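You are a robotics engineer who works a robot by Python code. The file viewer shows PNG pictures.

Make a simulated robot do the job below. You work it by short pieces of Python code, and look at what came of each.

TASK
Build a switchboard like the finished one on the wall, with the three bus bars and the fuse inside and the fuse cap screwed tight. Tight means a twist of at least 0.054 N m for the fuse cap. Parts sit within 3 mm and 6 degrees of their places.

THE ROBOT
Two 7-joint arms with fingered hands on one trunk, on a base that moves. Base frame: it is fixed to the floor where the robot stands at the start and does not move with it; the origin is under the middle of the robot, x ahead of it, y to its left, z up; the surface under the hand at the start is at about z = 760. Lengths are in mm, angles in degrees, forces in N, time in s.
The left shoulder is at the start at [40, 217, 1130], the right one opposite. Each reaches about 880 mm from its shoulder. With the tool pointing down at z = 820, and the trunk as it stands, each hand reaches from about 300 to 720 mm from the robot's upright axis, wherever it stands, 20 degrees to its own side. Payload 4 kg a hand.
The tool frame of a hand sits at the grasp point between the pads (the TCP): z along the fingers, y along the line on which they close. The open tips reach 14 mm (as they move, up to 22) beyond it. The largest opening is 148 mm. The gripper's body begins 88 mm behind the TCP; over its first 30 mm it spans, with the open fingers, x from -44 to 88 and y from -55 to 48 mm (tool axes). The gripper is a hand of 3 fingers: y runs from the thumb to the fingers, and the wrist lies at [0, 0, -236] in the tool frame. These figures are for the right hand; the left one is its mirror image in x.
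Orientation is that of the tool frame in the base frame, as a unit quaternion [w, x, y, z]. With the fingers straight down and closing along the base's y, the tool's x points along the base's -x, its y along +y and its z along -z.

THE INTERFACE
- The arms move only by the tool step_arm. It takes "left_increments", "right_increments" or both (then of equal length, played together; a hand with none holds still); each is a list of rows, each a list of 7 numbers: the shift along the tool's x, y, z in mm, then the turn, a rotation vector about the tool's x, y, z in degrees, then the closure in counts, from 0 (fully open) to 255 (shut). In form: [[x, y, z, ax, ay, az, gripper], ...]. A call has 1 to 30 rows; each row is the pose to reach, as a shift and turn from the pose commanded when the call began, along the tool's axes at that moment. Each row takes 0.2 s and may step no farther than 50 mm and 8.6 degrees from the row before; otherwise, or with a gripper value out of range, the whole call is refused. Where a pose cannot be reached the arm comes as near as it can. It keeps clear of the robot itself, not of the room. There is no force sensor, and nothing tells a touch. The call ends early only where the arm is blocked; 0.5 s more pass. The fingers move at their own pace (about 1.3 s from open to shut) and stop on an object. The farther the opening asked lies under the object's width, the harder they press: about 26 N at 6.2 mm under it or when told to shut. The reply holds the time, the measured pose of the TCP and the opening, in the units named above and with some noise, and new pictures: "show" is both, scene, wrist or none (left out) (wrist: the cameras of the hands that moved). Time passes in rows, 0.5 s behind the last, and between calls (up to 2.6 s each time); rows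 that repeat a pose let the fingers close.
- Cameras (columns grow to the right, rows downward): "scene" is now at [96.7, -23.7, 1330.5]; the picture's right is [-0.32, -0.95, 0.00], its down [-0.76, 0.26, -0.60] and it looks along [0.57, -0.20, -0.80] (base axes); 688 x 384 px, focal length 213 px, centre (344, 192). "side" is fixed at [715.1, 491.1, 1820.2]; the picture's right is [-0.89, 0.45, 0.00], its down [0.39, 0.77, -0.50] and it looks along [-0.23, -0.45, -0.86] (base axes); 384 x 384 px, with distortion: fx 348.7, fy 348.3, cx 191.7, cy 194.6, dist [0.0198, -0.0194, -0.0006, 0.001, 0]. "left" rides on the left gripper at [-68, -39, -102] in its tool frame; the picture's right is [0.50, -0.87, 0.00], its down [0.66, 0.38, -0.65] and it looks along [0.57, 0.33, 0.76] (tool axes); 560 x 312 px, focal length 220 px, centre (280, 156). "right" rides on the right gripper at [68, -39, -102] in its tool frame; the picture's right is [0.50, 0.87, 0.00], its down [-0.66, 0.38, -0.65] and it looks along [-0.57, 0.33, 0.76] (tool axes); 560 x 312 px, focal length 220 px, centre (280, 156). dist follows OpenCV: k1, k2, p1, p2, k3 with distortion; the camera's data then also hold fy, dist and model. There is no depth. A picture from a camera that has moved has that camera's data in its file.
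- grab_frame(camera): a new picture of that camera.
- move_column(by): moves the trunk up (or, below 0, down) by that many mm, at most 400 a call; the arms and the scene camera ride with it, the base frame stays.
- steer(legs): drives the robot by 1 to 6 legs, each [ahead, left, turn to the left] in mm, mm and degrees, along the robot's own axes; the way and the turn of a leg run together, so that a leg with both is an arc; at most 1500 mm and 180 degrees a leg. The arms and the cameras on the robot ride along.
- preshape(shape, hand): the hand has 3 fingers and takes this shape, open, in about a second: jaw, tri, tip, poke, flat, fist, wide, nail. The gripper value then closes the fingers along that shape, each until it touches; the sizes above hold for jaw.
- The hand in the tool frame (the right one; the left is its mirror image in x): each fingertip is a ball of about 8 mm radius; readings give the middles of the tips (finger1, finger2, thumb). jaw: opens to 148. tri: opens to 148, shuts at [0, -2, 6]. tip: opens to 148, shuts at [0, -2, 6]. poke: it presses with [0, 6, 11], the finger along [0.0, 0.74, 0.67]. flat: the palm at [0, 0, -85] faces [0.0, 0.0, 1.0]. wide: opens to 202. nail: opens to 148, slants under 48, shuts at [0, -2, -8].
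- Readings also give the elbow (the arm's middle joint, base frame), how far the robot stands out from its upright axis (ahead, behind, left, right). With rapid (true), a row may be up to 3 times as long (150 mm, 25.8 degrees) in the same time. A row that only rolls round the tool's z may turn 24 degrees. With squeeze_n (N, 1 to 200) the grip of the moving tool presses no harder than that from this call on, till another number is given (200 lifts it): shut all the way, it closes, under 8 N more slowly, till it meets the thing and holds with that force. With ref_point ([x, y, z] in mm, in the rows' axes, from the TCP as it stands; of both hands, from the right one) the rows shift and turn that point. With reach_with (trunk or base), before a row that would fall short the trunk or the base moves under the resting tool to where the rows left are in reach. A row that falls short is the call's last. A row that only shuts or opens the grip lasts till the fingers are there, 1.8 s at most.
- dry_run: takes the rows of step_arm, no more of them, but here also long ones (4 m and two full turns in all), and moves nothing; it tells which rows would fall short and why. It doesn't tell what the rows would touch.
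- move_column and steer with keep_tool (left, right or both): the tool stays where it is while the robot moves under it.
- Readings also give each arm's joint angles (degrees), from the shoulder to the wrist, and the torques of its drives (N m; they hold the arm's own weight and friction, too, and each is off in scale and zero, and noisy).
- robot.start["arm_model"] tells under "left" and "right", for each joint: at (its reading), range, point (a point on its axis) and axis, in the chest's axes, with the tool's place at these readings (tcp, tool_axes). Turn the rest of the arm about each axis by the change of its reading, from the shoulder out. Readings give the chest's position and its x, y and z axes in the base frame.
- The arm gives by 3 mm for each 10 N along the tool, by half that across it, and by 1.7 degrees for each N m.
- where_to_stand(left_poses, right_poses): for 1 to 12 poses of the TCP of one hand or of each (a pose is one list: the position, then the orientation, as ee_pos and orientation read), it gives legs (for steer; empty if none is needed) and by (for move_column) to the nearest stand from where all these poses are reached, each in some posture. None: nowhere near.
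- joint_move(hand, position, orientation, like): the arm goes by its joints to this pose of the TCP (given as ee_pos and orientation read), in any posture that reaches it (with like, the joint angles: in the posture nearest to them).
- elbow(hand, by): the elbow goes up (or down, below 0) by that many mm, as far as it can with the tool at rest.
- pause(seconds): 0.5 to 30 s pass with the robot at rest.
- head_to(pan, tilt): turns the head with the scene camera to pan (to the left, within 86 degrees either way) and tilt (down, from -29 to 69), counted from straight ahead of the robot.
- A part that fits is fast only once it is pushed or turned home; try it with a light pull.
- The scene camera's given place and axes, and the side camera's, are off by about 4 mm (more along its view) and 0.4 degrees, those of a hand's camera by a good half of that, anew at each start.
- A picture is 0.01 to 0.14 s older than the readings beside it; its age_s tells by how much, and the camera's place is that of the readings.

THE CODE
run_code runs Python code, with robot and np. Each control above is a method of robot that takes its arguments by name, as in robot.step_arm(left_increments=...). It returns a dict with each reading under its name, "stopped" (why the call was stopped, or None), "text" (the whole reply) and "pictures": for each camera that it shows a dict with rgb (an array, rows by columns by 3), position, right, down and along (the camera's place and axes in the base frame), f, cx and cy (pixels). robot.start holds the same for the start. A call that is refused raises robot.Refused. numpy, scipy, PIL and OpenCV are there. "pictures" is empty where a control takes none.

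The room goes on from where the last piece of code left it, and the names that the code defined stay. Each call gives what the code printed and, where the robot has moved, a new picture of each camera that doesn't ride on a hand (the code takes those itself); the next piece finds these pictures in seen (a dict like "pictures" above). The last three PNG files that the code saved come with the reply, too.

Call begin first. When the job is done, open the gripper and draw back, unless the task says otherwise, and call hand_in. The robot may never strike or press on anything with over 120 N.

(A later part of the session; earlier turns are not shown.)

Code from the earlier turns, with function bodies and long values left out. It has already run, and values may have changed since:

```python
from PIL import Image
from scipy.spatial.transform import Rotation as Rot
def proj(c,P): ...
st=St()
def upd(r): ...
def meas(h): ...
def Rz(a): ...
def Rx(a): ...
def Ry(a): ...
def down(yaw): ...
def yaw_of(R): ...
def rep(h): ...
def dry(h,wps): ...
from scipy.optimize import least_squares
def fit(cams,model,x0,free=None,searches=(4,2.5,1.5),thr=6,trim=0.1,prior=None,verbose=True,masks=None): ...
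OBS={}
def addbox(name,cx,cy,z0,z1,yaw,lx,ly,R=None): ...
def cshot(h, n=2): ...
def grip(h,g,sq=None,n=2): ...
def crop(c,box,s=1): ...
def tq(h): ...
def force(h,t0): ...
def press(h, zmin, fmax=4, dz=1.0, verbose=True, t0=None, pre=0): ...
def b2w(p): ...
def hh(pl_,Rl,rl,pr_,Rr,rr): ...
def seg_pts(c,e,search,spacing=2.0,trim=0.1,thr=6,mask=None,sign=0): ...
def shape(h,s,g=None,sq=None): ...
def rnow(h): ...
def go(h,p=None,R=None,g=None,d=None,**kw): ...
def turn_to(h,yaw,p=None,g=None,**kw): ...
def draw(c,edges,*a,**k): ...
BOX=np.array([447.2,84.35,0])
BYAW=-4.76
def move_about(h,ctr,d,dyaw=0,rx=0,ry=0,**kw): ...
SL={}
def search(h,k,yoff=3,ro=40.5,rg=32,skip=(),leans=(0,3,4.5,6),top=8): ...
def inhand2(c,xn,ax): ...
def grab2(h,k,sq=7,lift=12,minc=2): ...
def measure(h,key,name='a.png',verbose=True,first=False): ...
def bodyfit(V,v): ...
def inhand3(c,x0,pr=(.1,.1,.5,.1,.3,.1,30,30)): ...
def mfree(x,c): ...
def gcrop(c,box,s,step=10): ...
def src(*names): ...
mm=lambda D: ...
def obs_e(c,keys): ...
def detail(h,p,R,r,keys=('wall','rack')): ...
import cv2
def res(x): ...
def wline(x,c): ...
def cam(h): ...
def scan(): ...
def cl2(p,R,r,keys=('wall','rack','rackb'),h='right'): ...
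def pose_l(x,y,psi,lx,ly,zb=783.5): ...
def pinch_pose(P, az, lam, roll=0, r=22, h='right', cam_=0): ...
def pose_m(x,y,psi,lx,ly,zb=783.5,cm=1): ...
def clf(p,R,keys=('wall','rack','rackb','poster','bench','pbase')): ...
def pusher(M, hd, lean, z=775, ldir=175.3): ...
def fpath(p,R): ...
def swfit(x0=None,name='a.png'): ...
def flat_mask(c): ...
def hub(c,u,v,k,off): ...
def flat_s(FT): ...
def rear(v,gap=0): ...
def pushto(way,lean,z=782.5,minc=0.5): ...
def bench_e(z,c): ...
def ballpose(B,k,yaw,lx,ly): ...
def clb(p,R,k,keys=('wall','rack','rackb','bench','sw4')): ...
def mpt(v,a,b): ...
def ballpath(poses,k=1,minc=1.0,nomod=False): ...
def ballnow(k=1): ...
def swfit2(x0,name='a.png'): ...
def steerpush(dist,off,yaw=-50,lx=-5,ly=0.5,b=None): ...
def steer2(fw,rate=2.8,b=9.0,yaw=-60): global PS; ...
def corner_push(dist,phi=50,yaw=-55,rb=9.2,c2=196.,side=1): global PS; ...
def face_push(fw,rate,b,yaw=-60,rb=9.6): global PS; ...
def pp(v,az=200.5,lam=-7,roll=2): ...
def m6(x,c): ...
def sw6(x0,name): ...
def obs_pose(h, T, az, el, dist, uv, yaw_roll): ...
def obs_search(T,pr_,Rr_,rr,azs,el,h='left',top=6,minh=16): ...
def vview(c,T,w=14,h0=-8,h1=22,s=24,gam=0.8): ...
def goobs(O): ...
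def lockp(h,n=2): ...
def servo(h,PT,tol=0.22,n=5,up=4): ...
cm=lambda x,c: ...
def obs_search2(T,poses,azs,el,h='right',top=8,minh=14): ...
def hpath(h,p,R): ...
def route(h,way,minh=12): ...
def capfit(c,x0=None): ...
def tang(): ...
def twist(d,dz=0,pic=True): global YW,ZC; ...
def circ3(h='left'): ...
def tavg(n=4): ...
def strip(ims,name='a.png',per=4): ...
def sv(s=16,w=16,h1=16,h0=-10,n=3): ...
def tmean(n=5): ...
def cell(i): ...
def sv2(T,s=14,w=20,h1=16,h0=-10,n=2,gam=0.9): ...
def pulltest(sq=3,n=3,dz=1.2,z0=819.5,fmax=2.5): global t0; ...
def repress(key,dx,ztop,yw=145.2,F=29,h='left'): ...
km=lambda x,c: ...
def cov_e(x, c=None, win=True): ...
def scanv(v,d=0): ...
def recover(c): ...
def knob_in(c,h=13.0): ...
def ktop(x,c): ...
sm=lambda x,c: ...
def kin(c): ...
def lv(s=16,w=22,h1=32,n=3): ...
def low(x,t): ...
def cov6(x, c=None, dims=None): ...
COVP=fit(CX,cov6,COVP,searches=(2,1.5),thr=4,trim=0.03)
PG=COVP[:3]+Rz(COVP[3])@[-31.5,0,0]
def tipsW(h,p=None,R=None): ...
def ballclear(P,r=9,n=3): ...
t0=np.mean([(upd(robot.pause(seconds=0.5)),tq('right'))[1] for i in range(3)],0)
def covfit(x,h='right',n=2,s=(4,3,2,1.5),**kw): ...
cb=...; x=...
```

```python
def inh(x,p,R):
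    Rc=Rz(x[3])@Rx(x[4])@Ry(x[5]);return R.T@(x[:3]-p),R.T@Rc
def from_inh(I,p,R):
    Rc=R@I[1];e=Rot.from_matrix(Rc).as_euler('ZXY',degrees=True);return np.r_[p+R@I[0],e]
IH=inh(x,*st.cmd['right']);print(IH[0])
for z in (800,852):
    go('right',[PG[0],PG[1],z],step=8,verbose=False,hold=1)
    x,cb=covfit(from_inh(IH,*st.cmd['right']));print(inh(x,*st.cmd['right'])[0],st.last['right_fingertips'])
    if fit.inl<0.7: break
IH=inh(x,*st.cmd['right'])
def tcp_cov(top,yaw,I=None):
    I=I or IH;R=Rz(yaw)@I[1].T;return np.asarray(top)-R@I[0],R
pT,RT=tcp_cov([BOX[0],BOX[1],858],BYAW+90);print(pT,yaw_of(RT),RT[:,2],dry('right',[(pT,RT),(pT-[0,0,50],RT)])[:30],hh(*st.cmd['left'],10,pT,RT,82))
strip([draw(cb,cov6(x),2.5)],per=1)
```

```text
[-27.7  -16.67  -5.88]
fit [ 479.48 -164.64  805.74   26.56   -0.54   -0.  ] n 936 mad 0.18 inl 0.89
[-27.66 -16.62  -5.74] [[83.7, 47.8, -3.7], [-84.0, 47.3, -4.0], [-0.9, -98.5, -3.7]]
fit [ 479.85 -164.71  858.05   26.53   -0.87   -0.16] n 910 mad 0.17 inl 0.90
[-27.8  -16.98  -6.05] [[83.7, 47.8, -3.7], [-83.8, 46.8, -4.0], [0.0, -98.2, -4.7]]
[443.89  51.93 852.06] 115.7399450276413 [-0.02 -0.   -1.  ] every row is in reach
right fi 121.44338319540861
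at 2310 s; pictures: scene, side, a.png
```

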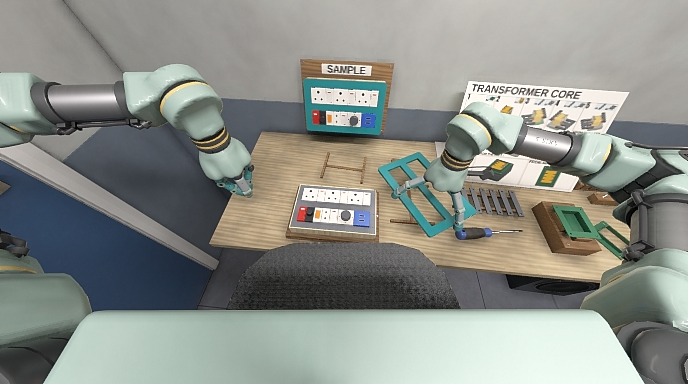

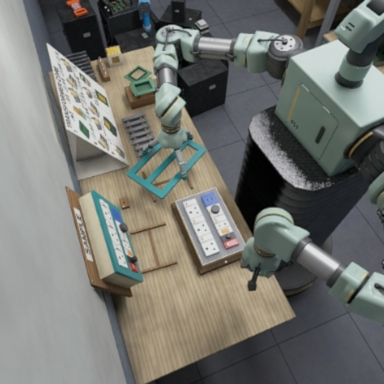

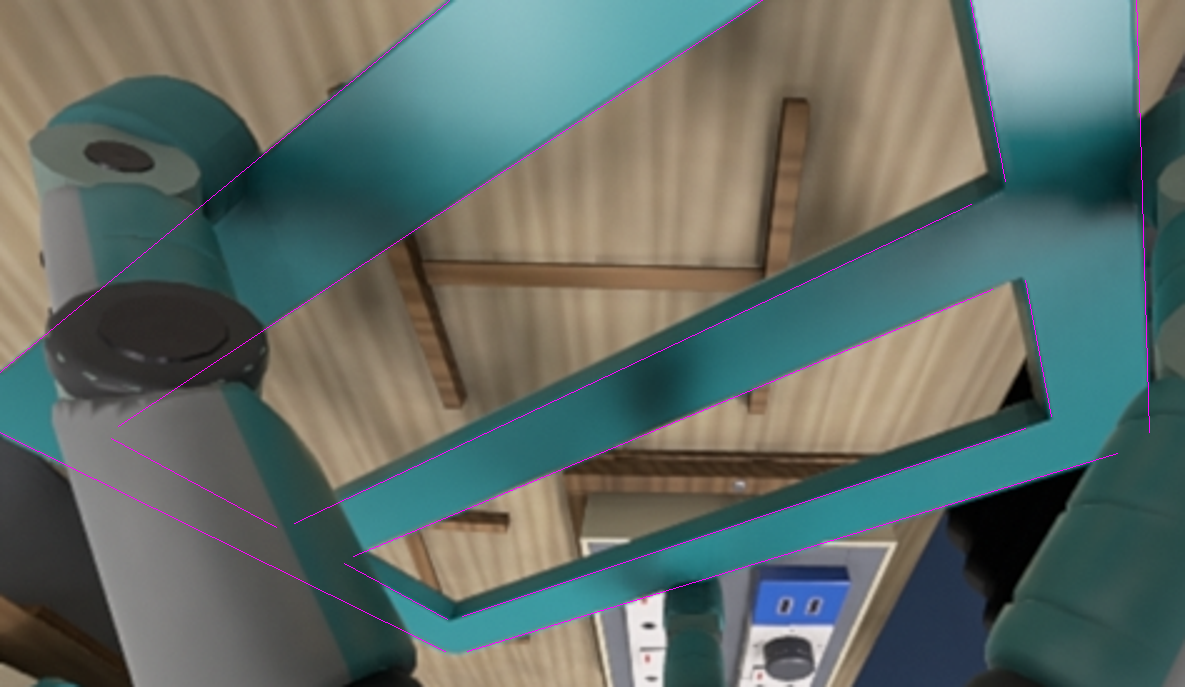

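```python
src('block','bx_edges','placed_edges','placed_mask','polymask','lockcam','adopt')
go('right',pT,RT,step=12,verbose=False,hold=2);rep('right')
x,cb=covfit(from_inh(IH,*st.cmd['right']));print(inh(x,*st.cmd['right'])[0],st.last['right_fingertips'])
Image.fromarray(cb['rgb']).resize((1400,780),Image.BICUBIC).save('a.png')
```

```text
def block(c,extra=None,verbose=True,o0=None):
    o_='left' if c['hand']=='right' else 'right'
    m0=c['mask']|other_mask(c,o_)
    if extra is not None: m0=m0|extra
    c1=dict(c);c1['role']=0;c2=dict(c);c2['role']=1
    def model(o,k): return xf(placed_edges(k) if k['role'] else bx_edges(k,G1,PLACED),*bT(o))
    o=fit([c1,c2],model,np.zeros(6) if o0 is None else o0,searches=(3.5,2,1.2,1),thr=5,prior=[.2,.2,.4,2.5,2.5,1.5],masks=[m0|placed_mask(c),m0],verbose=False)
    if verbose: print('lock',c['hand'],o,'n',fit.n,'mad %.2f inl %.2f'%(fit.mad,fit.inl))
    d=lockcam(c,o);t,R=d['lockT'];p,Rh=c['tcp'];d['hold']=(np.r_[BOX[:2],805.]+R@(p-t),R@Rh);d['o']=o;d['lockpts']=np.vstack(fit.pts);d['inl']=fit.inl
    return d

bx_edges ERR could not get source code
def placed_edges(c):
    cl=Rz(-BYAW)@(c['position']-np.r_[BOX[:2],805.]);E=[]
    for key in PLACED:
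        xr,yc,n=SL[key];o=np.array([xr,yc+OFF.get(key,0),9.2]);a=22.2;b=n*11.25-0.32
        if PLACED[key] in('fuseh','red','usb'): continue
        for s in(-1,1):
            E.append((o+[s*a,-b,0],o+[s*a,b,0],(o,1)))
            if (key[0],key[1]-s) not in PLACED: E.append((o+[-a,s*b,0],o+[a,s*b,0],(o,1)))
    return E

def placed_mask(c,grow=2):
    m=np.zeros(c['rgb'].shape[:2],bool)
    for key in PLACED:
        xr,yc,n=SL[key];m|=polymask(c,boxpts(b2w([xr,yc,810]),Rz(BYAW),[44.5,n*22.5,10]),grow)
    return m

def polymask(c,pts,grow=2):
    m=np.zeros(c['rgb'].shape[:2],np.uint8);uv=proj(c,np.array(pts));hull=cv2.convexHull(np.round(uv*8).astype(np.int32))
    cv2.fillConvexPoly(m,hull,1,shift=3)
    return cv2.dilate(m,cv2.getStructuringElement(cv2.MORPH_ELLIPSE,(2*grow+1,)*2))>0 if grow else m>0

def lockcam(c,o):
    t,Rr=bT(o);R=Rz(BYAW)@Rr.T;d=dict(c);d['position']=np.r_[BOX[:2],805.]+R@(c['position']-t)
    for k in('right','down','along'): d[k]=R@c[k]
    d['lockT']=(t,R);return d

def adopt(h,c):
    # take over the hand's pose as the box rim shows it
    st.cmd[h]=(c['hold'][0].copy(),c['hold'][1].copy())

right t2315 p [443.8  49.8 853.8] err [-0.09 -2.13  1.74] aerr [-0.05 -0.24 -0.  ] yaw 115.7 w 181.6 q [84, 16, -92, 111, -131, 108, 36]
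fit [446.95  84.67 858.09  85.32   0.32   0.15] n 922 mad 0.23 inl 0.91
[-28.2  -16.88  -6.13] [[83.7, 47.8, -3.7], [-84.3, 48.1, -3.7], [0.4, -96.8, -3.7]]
at 2315 s; pictures: scene, side, a.png
```

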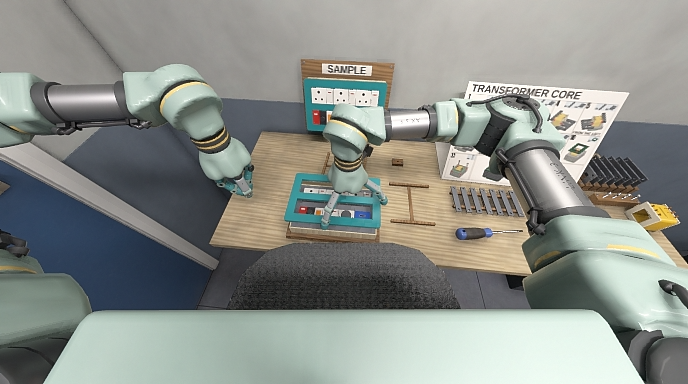

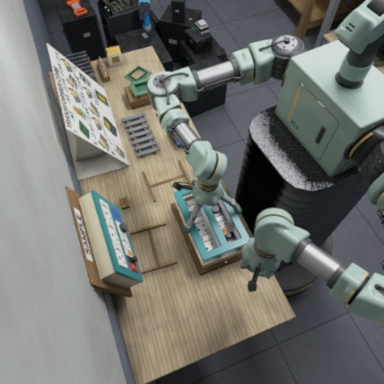

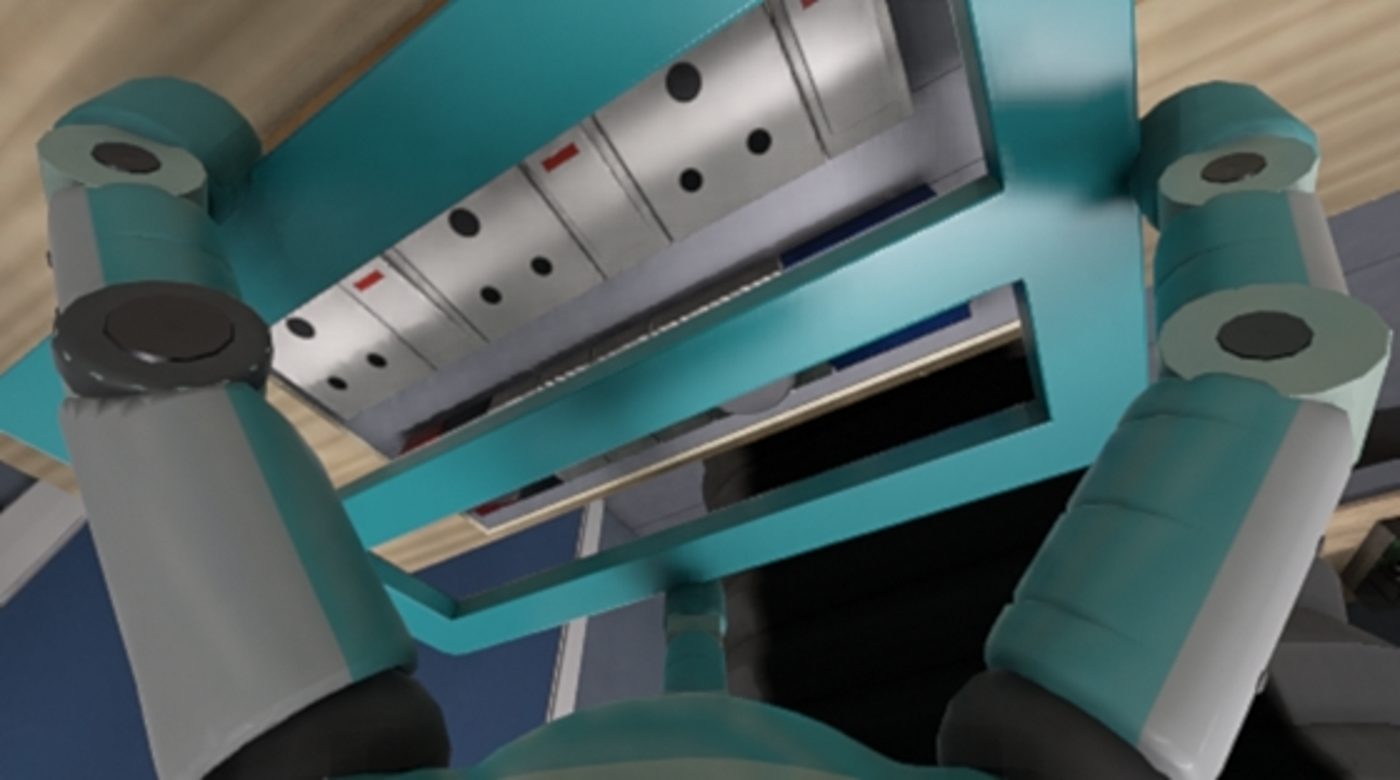

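```python
IH=inh(x,*st.cmd['right'])
pT,RT=tcp_cov([BOX[0],BOX[1],829],BYAW+90);go('right',pT,RT,step=8,verbose=False,hold=2);rep('right')
def tealmask(c,g=2):
    a=c['rgb'].astype(int);m=(a[...,1]>a[...,0]+14)&(a[...,1]>a[...,2]-22)
    return cv2.dilate(m.astype(np.uint8),np.ones((2*g+1,2*g+1),np.uint8))>0
def rows_e(o,c=None):
    # o: centre of the module tops (3), yaw, rx, ry
    R=Rz(o[3])@Rx(o[4])@Ry(o[5]);E=[]
    for xr in(33,-33):
        for s in(-1,1):
            E.append((np.array([xr+s*22.2,-100,0]),np.array([xr+s*22.2,100,0])));E.append((np.array([xr-21,s*100.93,0]),np.array([xr+21,s*100.93,0])))
    return [(o[:3]+R@a,o[:3]+R@b) for a,b in E]
def divs_e(o):
    R=Rz(o[3])@Rx(o[4])@Ry(o[5]);E=[]
    for (r_,k),(xr,yc,n) in SL.items():
        if k>0: E.append((o[:3]+R@np.array([xr-22,yc+n*11.25,0]),o[:3]+R@np.array([xr+22,yc+n*11.25,0])))
    return E
x,cb=covfit(from_inh(IH,*st.cmd['right']),n=4)
O0=np.r_[BOX[:2],814.3,BYAW,0,0]
draw(cb,rows_e(O0)+divs_e(O0),4,box=(80,0,460,270)).save('a.png');crop(cb,(80,0,460,270),4).save('b.png')
```

```text
right t2316 p [445.2  51.4 823.4] err [ 1.07 -0.23  0.52] aerr [0.24 0.09 0.07] yaw 115.7 w 181.7 q [81, 16, -94, 110, -133, 105, 36]
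fit [447.22  84.33 828.82  85.21   0.11   0.03] n 933 mad 0.22 inl 0.92
at 2316 s; pictures: scene, side, a.png, b.png
```

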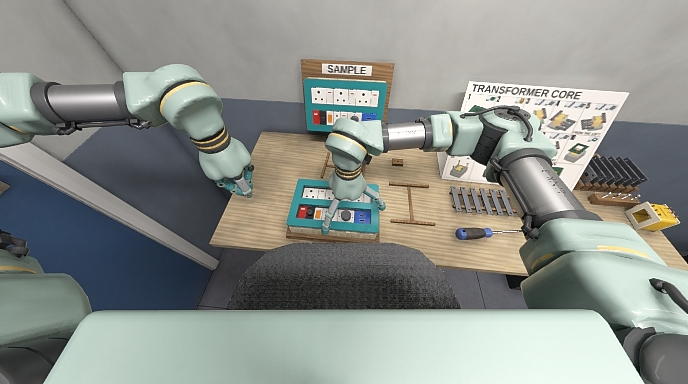

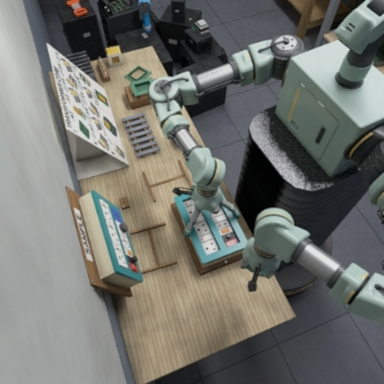

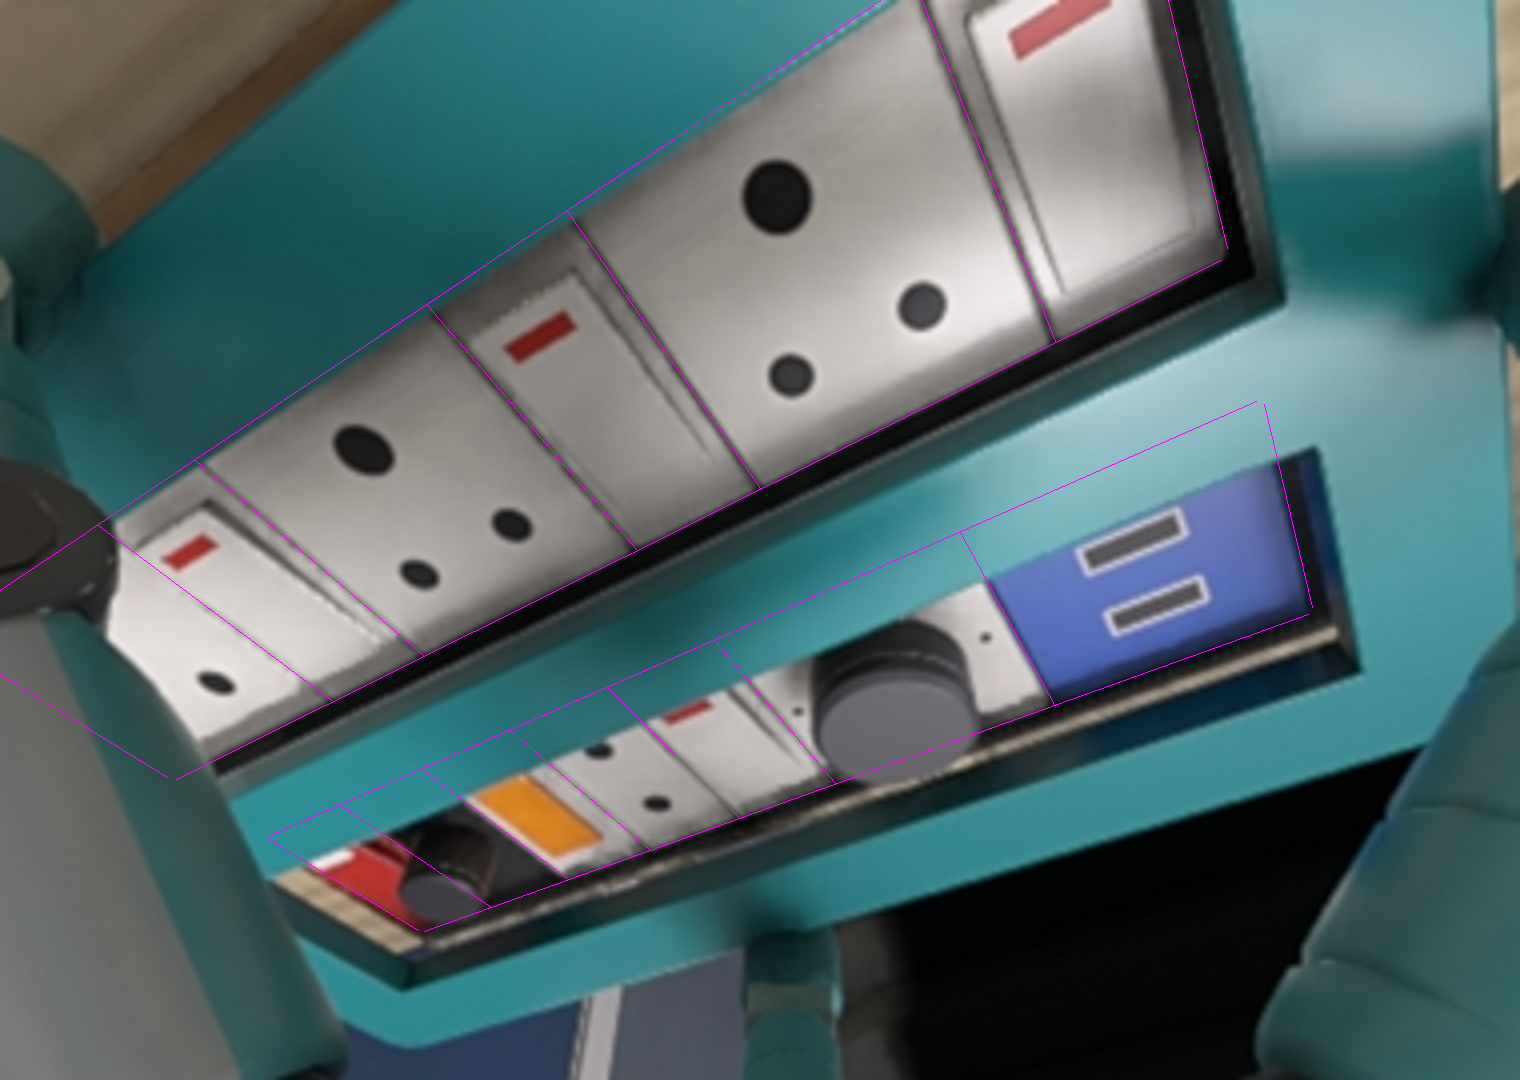

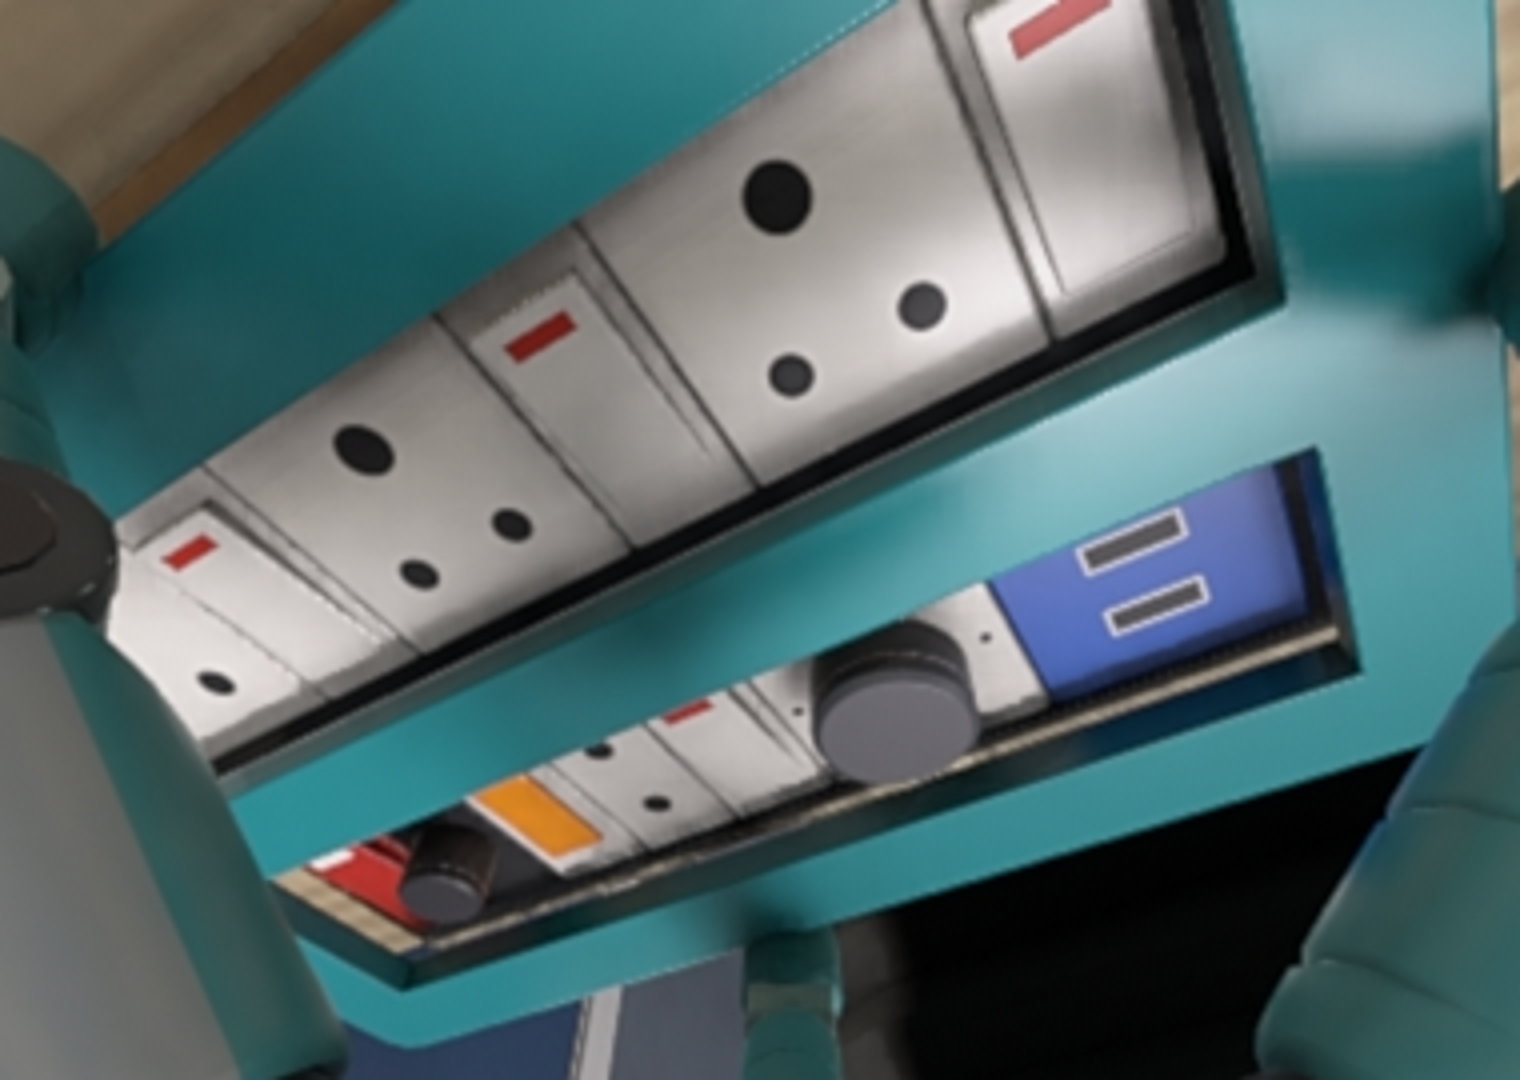

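```python
def rows_vis(o,c=None):
    R=Rz(o[3])@Rx(o[4])@Ry(o[5]);E=[]
    A=lambda *v:np.array(v,float)
    ctr=lambda xr:(o[:3]+R@A(xr,0,0),1)
    E.append((A(10.8,-100,0),A(10.8,65,0)))
    E.append((A(-55.2,-100,0),A(-55.2,-50,0)));E.append((A(-55.2,-10,0),A(-55.2,55,0)))
    E.append((A(12,-100.93,0),A(42,-100.93,0)));E.append((A(-54,-100.93,0),A(-25,-100.93,0)))
    E=[(o[:3]+R@a,o[:3]+R@b) for a,b in E]
    return E
def dark_pts(c,a,b,sr=2.5,n=12):
    # middle of a thin dark line
    g=c['rgb'].astype(np.float32).mean(2);pa,pb=proj(c,a),proj(c,b);d=(pb-pa)/np.linalg.norm(pb-pa);nn=np.array([-d[1],d[0]]);s=np.linspace(-sr,sr,21);out=[]
    for t in np.linspace(0.05,0.95,n):
        p=proj(c,a+(b-a)*t);uv=(p+s[:,None]*nn-0.5).astype(np.float32)
        if uv.min()<1: continue
        v=cv2.remap(g,uv[None,:,0],uv[None,:,1],cv2.INTER_CUBIC)[0];v=v-np.linspace(v[0],v[-1],21);i=v.argmin()
        if 1<i<19 and v[i]<-8: out.append(p+nn*(s[i]+0.25*0.5*(v[i-1]-v[i+1])/(v[i-1]-2*v[i]+v[i+1])))
    return np.array(out).reshape(-1,2)
def rowfit(c,o0=O0):
    o=np.array(o0,float)
    for it,sr in enumerate((3,2,1.5)):
        data=[]
        for i,e in enumerate(rows_vis(o)):
            t,uv,g=seg_pts(c,e,sr,thr=5,trim=0.03,mask=None,sign=0)
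            if len(t): data.append((0,i,uv))
        def dv(o):
            R=Rz(o[3])@Rx(o[4])@Ry(o[5]);return [(o[:3]+R@np.array([xa,y,0]),o[:3]+R@np.array([xb,y,0])) for y,xa,xb in[(-78.75,13,50),(-33.75,13,50),(-11.25,13,50),(33.75,13,50),(11.25,-53,-32),(33.75,-53,-34)]]
        for i,e in enumerate(dv(o)):
            uv=dark_pts(c,*e,sr=2.5)
            if len(uv): data.append((1,i,uv))
        def res(z):
            E=[rows_vis(z),dv(z)];out=[]
            for k,i,uv in data:
                a,b=proj(c,E[k][i][0]),proj(c,E[k][i][1]);d=(b-a)/np.linalg.norm(b-a);out.append((uv-a)@np.array([-d[1],d[0]]))
            out.append((z-o0)*[.1,.1,.3,.3,5,5]);return np.concatenate(out)
        s=least_squares(res,o,loss='cauchy',f_scale=0.4);o=s.x
    e=res(o)[:-6];rowfit.pts=np.vstack([d[2] for d in data]);print('rows',o-O0,len(e),'mad %.2f'%np.median(abs(e)));return o
def relc(n=3):
    global x,cb
    x,cb=covfit(from_inh(IH,*st.cmd['right']),n=n,verbose=False);o=rowfit(cb)
    Rb=Rz(o[3])@Rx(o[4])@Ry(o[5]);Rc=Rz(x[3])@Rx(x[4])@Ry(x[5])@Rz(-90)
    d=Rb.T@(x[:3]-o[:3]);e=np.degrees(Rot.from_matrix(Rb.T@Rc).as_rotvec());print('cover top rel. module tops',d,'rot',e,'inl %.2f'%fit.inl);return d,e,o
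d,e,o=relc()
draw(cb,rows_vis(o)+cov6(x),4,box=(80,0,460,270),pts=rowfit.pts).save('a.png')
```

```text
rows [ 0.22  0.11 -0.12 -0.23  0.22 -0.17] 314 mad 0.10
cover top rel. module tops [-0.15 -0.08 14.65] rot [-0.26  0.28  0.2 ] inl 0.93
at 2316 s; pictures: a.png
```

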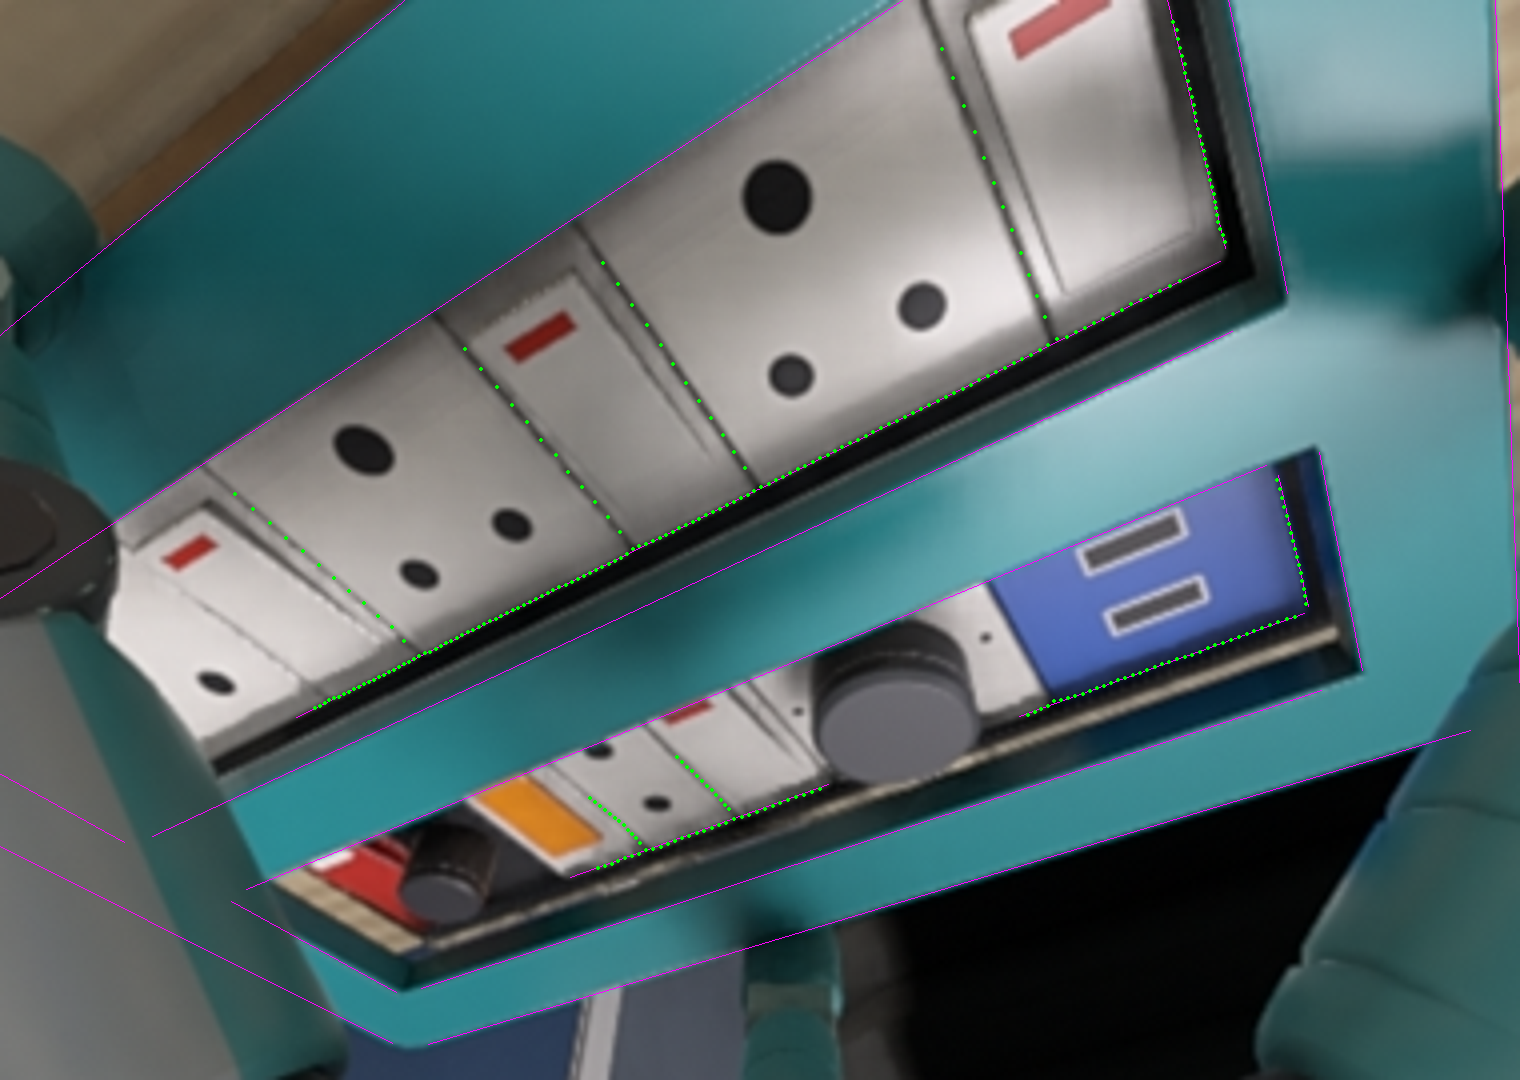

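```python
move_about('right',x[:3],Rz(BYAW)@[0.15,0.08,-4.6],dyaw=-0.2,rx=0.15,ry=-0.15,step=2.5)
d,e,o=relc()
t0=np.mean([(upd(robot.pause(seconds=0.5)),tq('right'))[1] for i in range(2)],0)
if abs(d[:2]).max()>0.5 or abs(e[2])>0.25:
    move_about('right',x[:3],Rz(BYAW)@[-d[0]*.8,-d[1]*.8,0],dyaw=-e[2]*.8);d,e,o=relc()
IM=[]
for k in range(4):
    go('right',d=[0,0,-1.4],verbose=False,hold=1);F=force('right',t0);print('F',F.round(1),st.last['right_fingertips']);d,e,o=relc(2);IM.append(crop(cb,(80,0,460,270),2.2))
    if F[2]>1.5: break
strip(IM,per=2)
```

```text
rows [ 0.35  0.38 -0.31 -0.4   0.24 -0.2 ] 322 mad 0.09
cover top rel. module tops [-0.15 -0.48 10.19] rot [-0.24  0.2   0.14] inl 0.92
F [-0.   0.1  0.1] [[83.7, 47.8, -3.7], [-84.3, 48.1, -3.7], [0.4, -96.8, -3.7]]
rows [ 0.51  0.5  -0.17 -0.38  0.2  -0.15] 326 mad 0.09
cover top rel. module tops [-0.4  -0.75  8.51] rot [-0.13  0.17  0.08] inl 0.91
F [ 0.  -0.1  0.4] [[83.7, 47.8, -3.7], [-84.3, 48.1, -3.7], [0.4, -96.8, -3.7]]
rows [ 0.53  0.69 -0.99 -0.36  0.22 -0.11] 326 mad 0.10
cover top rel. module tops [-0.53 -1.04  7.77] rot [-0.11  0.25  0.  ] inl 0.89
F [-0.1 -0.1  0.4] [[83.7, 47.8, -3.7], [-84.3, 48.1, -3.7], [0.4, -96.8, -3.7]]
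rows [ 0.19  0.04 -1.08 -0.33  0.26  0.04] 329 mad 0.10
cover top rel. module tops [-0.02 -0.03  6.77] rot [-0.31 -0.03  0.11] inl 0.83
F [-0.  -0.1  0.3] [[83.7, 47.8, -3.7], [-84.3, 48.1, -3.7], [0.4, -96.8, -3.7]]
rows [ 0.22  0.13 -0.83 -0.34  0.27  0.05] 332 mad 0.09
cover top rel. module tops [ 0.02 -0.11  5.11] rot [-0.33  0.02  0.13] inl 0.89
at 2323 s; pictures: scene, side, a.png
```

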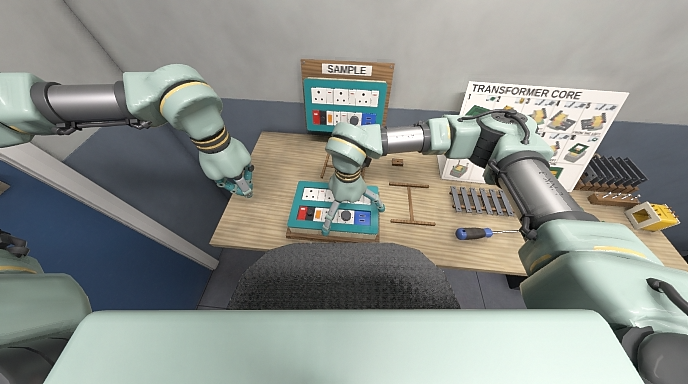

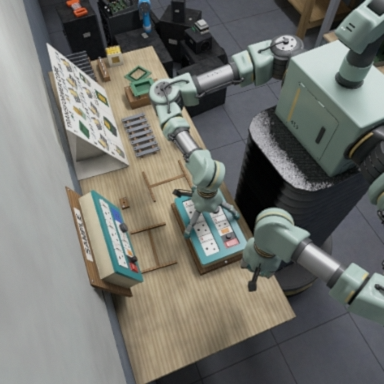

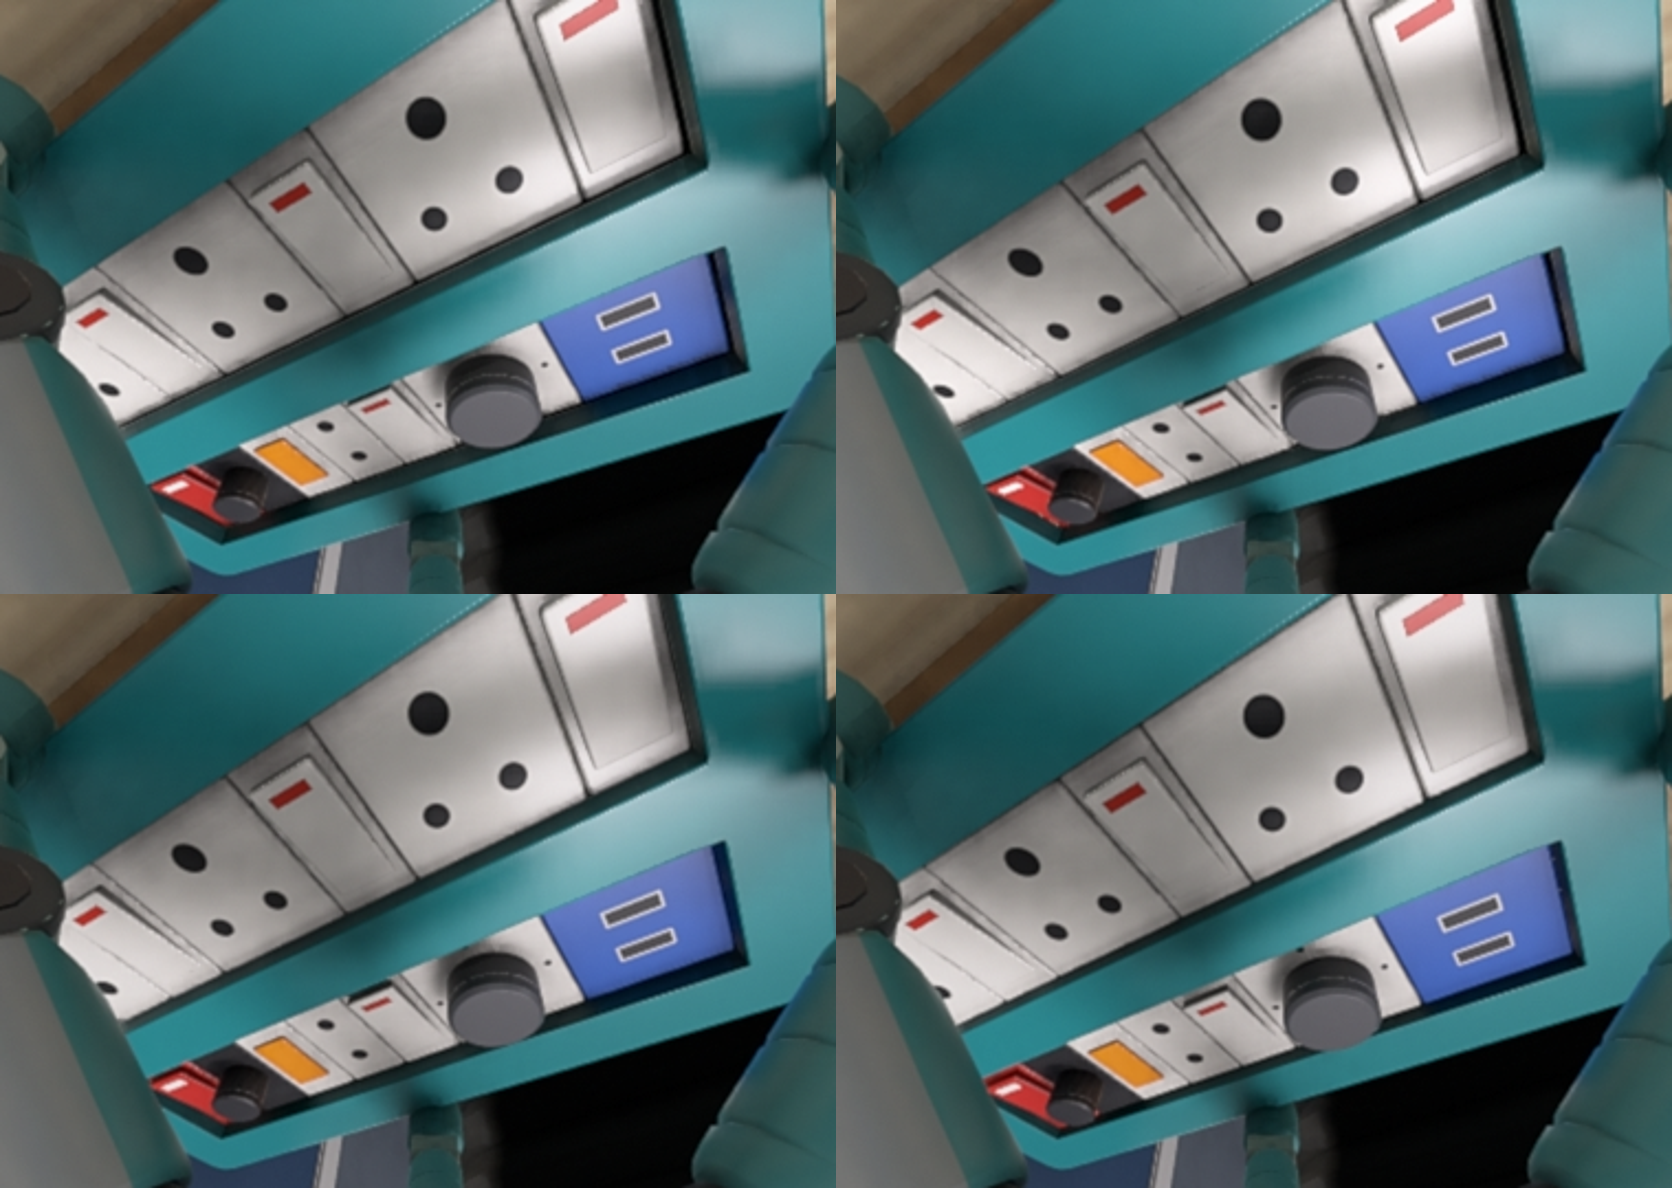

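```python
IM=[]
for k in range(7):
    go('right',d=[0,0,-1.5],verbose=False,hold=1);F=force('right',t0);print(st.cmd['right'][0].round(1),meas('right')[0][2],'F',F.round(1),st.last['right_fingertips']);IM.append(crop(cshot('right',2),(80,0,460,270),2.2))
    if F[2]>4: break
strip(IM[-2:],per=2)
```

```text
[444.2  51.7 811.1] 811.9 F [ 0.  -0.1  0.2] [[83.7, 47.8, -3.7], [-84.3, 48.1, -3.7], [0.4, -96.8, -3.7]]
[444.2  51.7 809.6] 809.9 F [ 0.1 -0.5  0.8] [[83.7, 47.8, -3.7], [-84.3, 48.1, -3.7], [0.4, -96.8, -3.7]]
[444.2  51.7 808.1] 809.1 F [-0.  -0.1  0.5] [[83.7, 47.8, -3.7], [-84.3, 48.1, -3.7], [0.4, -96.8, -3.7]]
[444.2  51.7 806.6] 807.4 F [-0.   0.   0.3] [[83.7, 47.8, -3.7], [-84.3, 48.1, -3.7], [0.4, -96.8, -3.7]]
[444.2  51.7 805.1] 805.9 F [ 0.3 -1.   2.1] [[83.7, 47.8, -3.7], [-84.3, 48.1, -3.7], [-0.3, -96.8, -5.2]]
[444.2  51.7 803.6] 805.4 F [-0.6 -1.9  6. ] [[83.8, 48.6, -5.7], [-84.3, 48.1, -3.7], [-0.3, -98.1, -4.6]]
at 2329 s; pictures: scene, side, a.png
```

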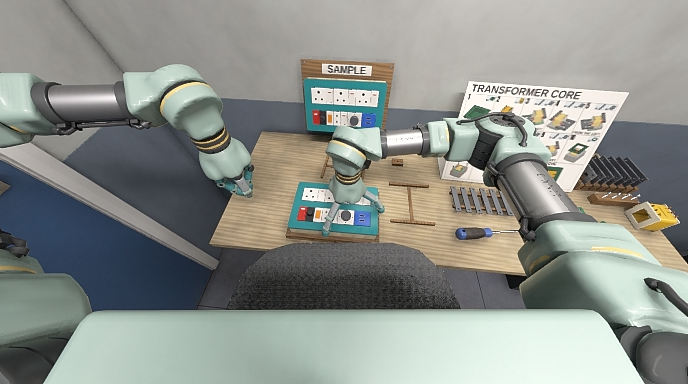

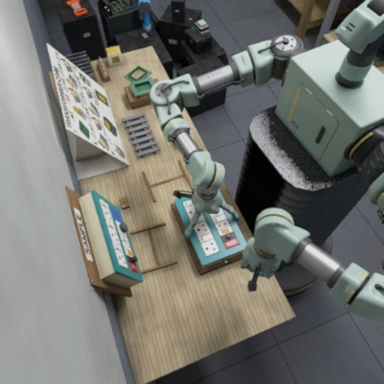

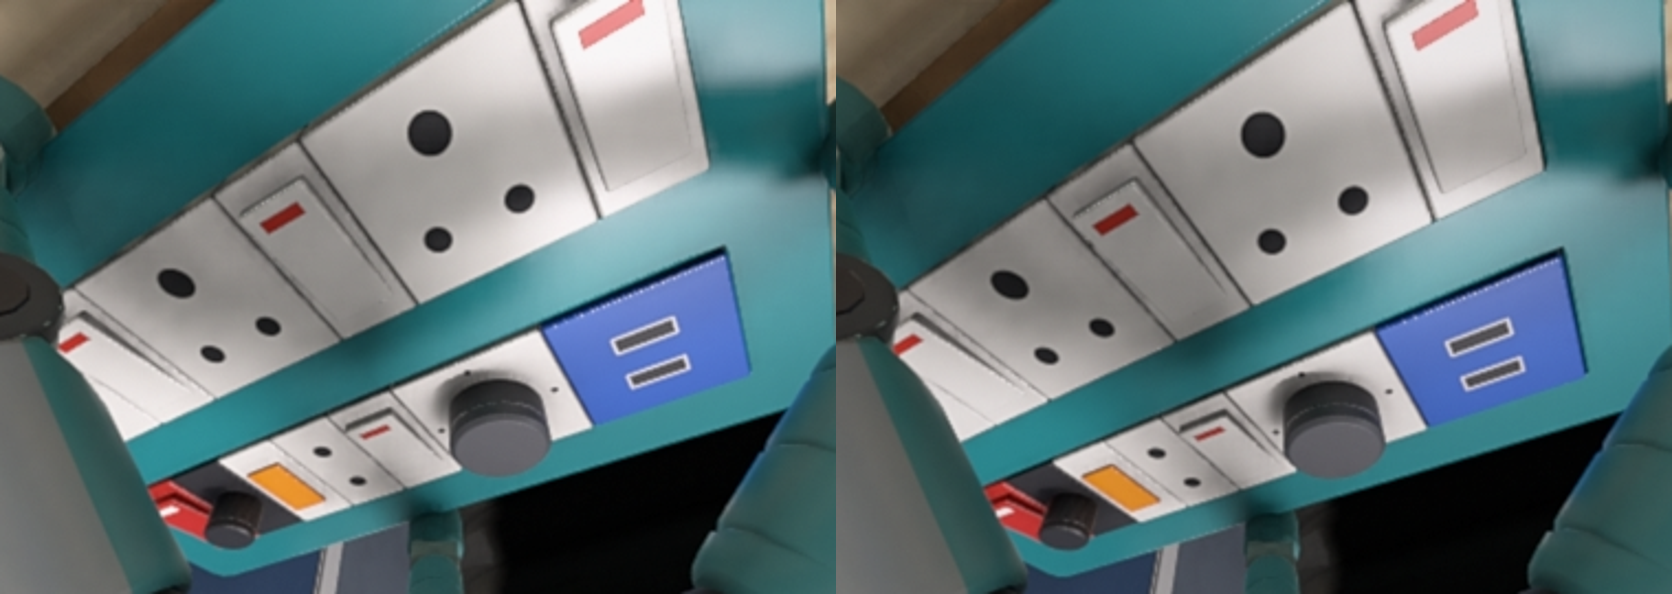

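```python
go('right',d=[0,0,2],verbose=False,hold=1)
grip('right',3,None,n=3)
go('right',d=[0,0,70],step=10,verbose=False)
go('right',[444,30,890],down(115.2),verbose=False)
OBS.pop('cover');addbox('coveron',BOX[0],BOX[1],805,813,BYAW,156,245.5)
shape('right','tip');grip('right',255,200,n=3)
def cpress(h,xl,yl,yw,F=29):
    P=b2w([xl,yl,0])
    turn_to(h,yw,[P[0],P[1],858],verbose=False)
    go(h,[P[0],P[1],813+16.2+4.5],step=10,verbose=False)
    L=press(h,813+16.2-22,F,dz=2.5,verbose=False)
    print((xl,yl),'z',L[:,1].round(1).tolist(),'F',L[-1,3:].round(1))
    go(h,[P[0],P[1],858],step=12,verbose=False)
cpress('right',0,20,115.2);cpress('right',0,-109,115.2);cpress('right',0,109,175.2)
```

```text
right grip 3 w 200.1 tips [[93.9, 53.7, -11.1], [-93.7, 54.2, -10.5], [-0.2, -108.1, -13.1]]
right grip 255 w 0.4 tips [[6.3, 3.1, 6.7], [-4.9, 3.2, 7.1], [-0.4, -8.4, 6.2]]
(0, 20) z [829.4, 829.2, 829.0, 828.9, 829.1, 829.0, 828.9] F [-5.6 -6.6 32.7]
(0, -109) z [829.9, 829.5, 829.4, 829.3, 829.2, 829.1, 829.0] F [-5.7 -5.  33.9]
Traceback (most recent call last):
  File "code385", line 9, in cpress
    turn_to(h,yw,[P[0],P[1],858],verbose=False)
    ~~~~~~~^^^^^^^^^^^^^^^^^^^^^^^^^^^^^^^^^^^^
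  File "code72", line 10, in turn_to
    r=sgo(h,p0+(p-p0)*k/n,down(y0+(yaw-y0)*k/n),g=g,**kw)
  File "code16", line 7, in sgo
    return go(h,p,R,**kw)
  File "code65", line 10, in go
    if dm<10 and dm<d0-0.5: raise RuntimeError('hands would come within %.0f mm'%dm)
                            ^^^^^^^^^^^^^^^^^^^^^^^^^^^^^^^^^^^^^^^^^^^^^^^^^^^^^^^^
RuntimeError: hands would come within -9 mm
at 2356 s; pictures: scene, side
```

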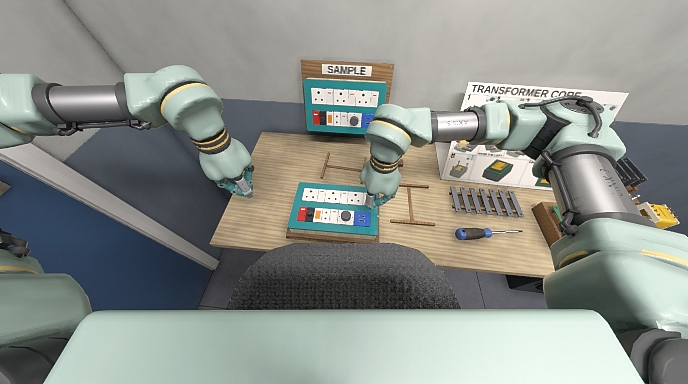

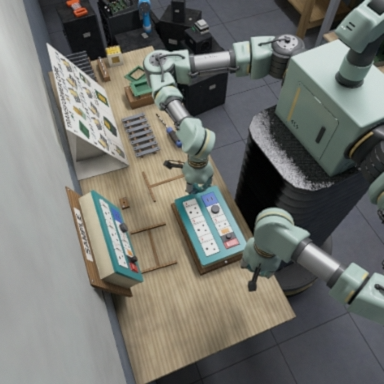

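```python
go('right',[440,-70,900],verbose=False)
grip('left',255,200,n=2)
cpress('left',0,109,55.2)
turn_to('left',70,[440,320,920],verbose=False)
shape('right','wide');grip('right',8,10,n=2)
PG2=b2w([0,-31.5,0]);PG2[2]=805.8
go('right',[PG2[0],PG2[1],880],down(115.24),verbose=False);go('right',[PG2[0],PG2[1],822],step=12,verbose=False,hold=1)
L=press('right',805.8,2,dz=4)
t0=np.mean([(upd(robot.pause(seconds=0.5)),tq('right'))[1] for i in range(4)],0)
grip('right',255,10,n=4);print(force('right',t0));IM=[cshot('right',2)]
for k in range(5):
    go('right',d=[0,0,1.1],verbose=False,hold=2);F=force('right',t0);print(st.cmd['right'][0].round(1),meas('right')[0][2],'F',F.round(1),st.last['right_fingertips']);IM.append(cshot('right',2))
    if F[2]<-3.0: break
go('right',PG2+[0,0,0.5],step=2,verbose=False,hold=1);grip('right',3,None,n=3);go('right',d=[0,0,70],step=10,verbose=False)
strip([crop(k,(280,0,460,200),4) for k in (IM[0],IM[-1])],per=2)
```

```text
left grip 255 w 0.3 tips [[-5.5, 3.7, 5.8], [4.7, 4.1, 5.4], [0.5, -5.0, 6.5]]
(0, 109) z [830.0, 829.8, 829.6, 829.7, 829.6, 829.5, 829.5] F [-4.6  4.4 31.6]
right grip 8 w 196.9 tips [[92.5, 53.6, -10.7], [-93.9, 53.3, -9.3], [0.4, -105.8, -10.7]]
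cmd z, read z, fk z, F
 [[814.  814.9 818.5   0.1  -0.1  -0.4]
 [810.  810.2 814.6   0.2  -0.   -0.9]
 [806.  807.1 810.3   0.4  -0.2  -0.5]
 [805.8 807.  810.3   0.4   0.4  -1.4]]
right grip 255 w 177.0 tips [[84.2, 48.9, -4.5], [-84.9, 49.9, -5.0], [-0.1, -95.3, -2.5]]
[ 2.03 -1.23  2.89]
[444.6  53.  806.9] 808.2 F [ 2.1 -2.2  1.7] [[84.2, 48.9, -4.5], [-84.9, 49.9, -5.0], [-0.1, -95.3, -2.5]]
[444.6  53.  808. ] 808.3 F [ 1.8 -2.  -0.8] [[83.4, 49.7, -2.8], [-84.9, 49.9, -5.0], [-0.1, -95.3, -2.5]]
[444.6  53.  809.1] 808.4 F [ 2.5 -0.3 -2. ] [[82.4, 49.3, -3.8], [-84.7, 48.9, -4.9], [-0.1, -95.3, -2.5]]
[444.6  53.  810.2] 809.4 F [ 1.2 -0.2 -3.9] [[82.7, 49.1, -3.2], [-85.9, 49.2, -5.2], [-0.1, -95.3, -2.5]]
right grip 3 w 197.6 tips [[93.8, 53.7, -10.5], [-92.8, 52.9, -10.2], [0.1, -106.7, -13.8]]
at 2386 s; pictures: scene, side, a.png
```

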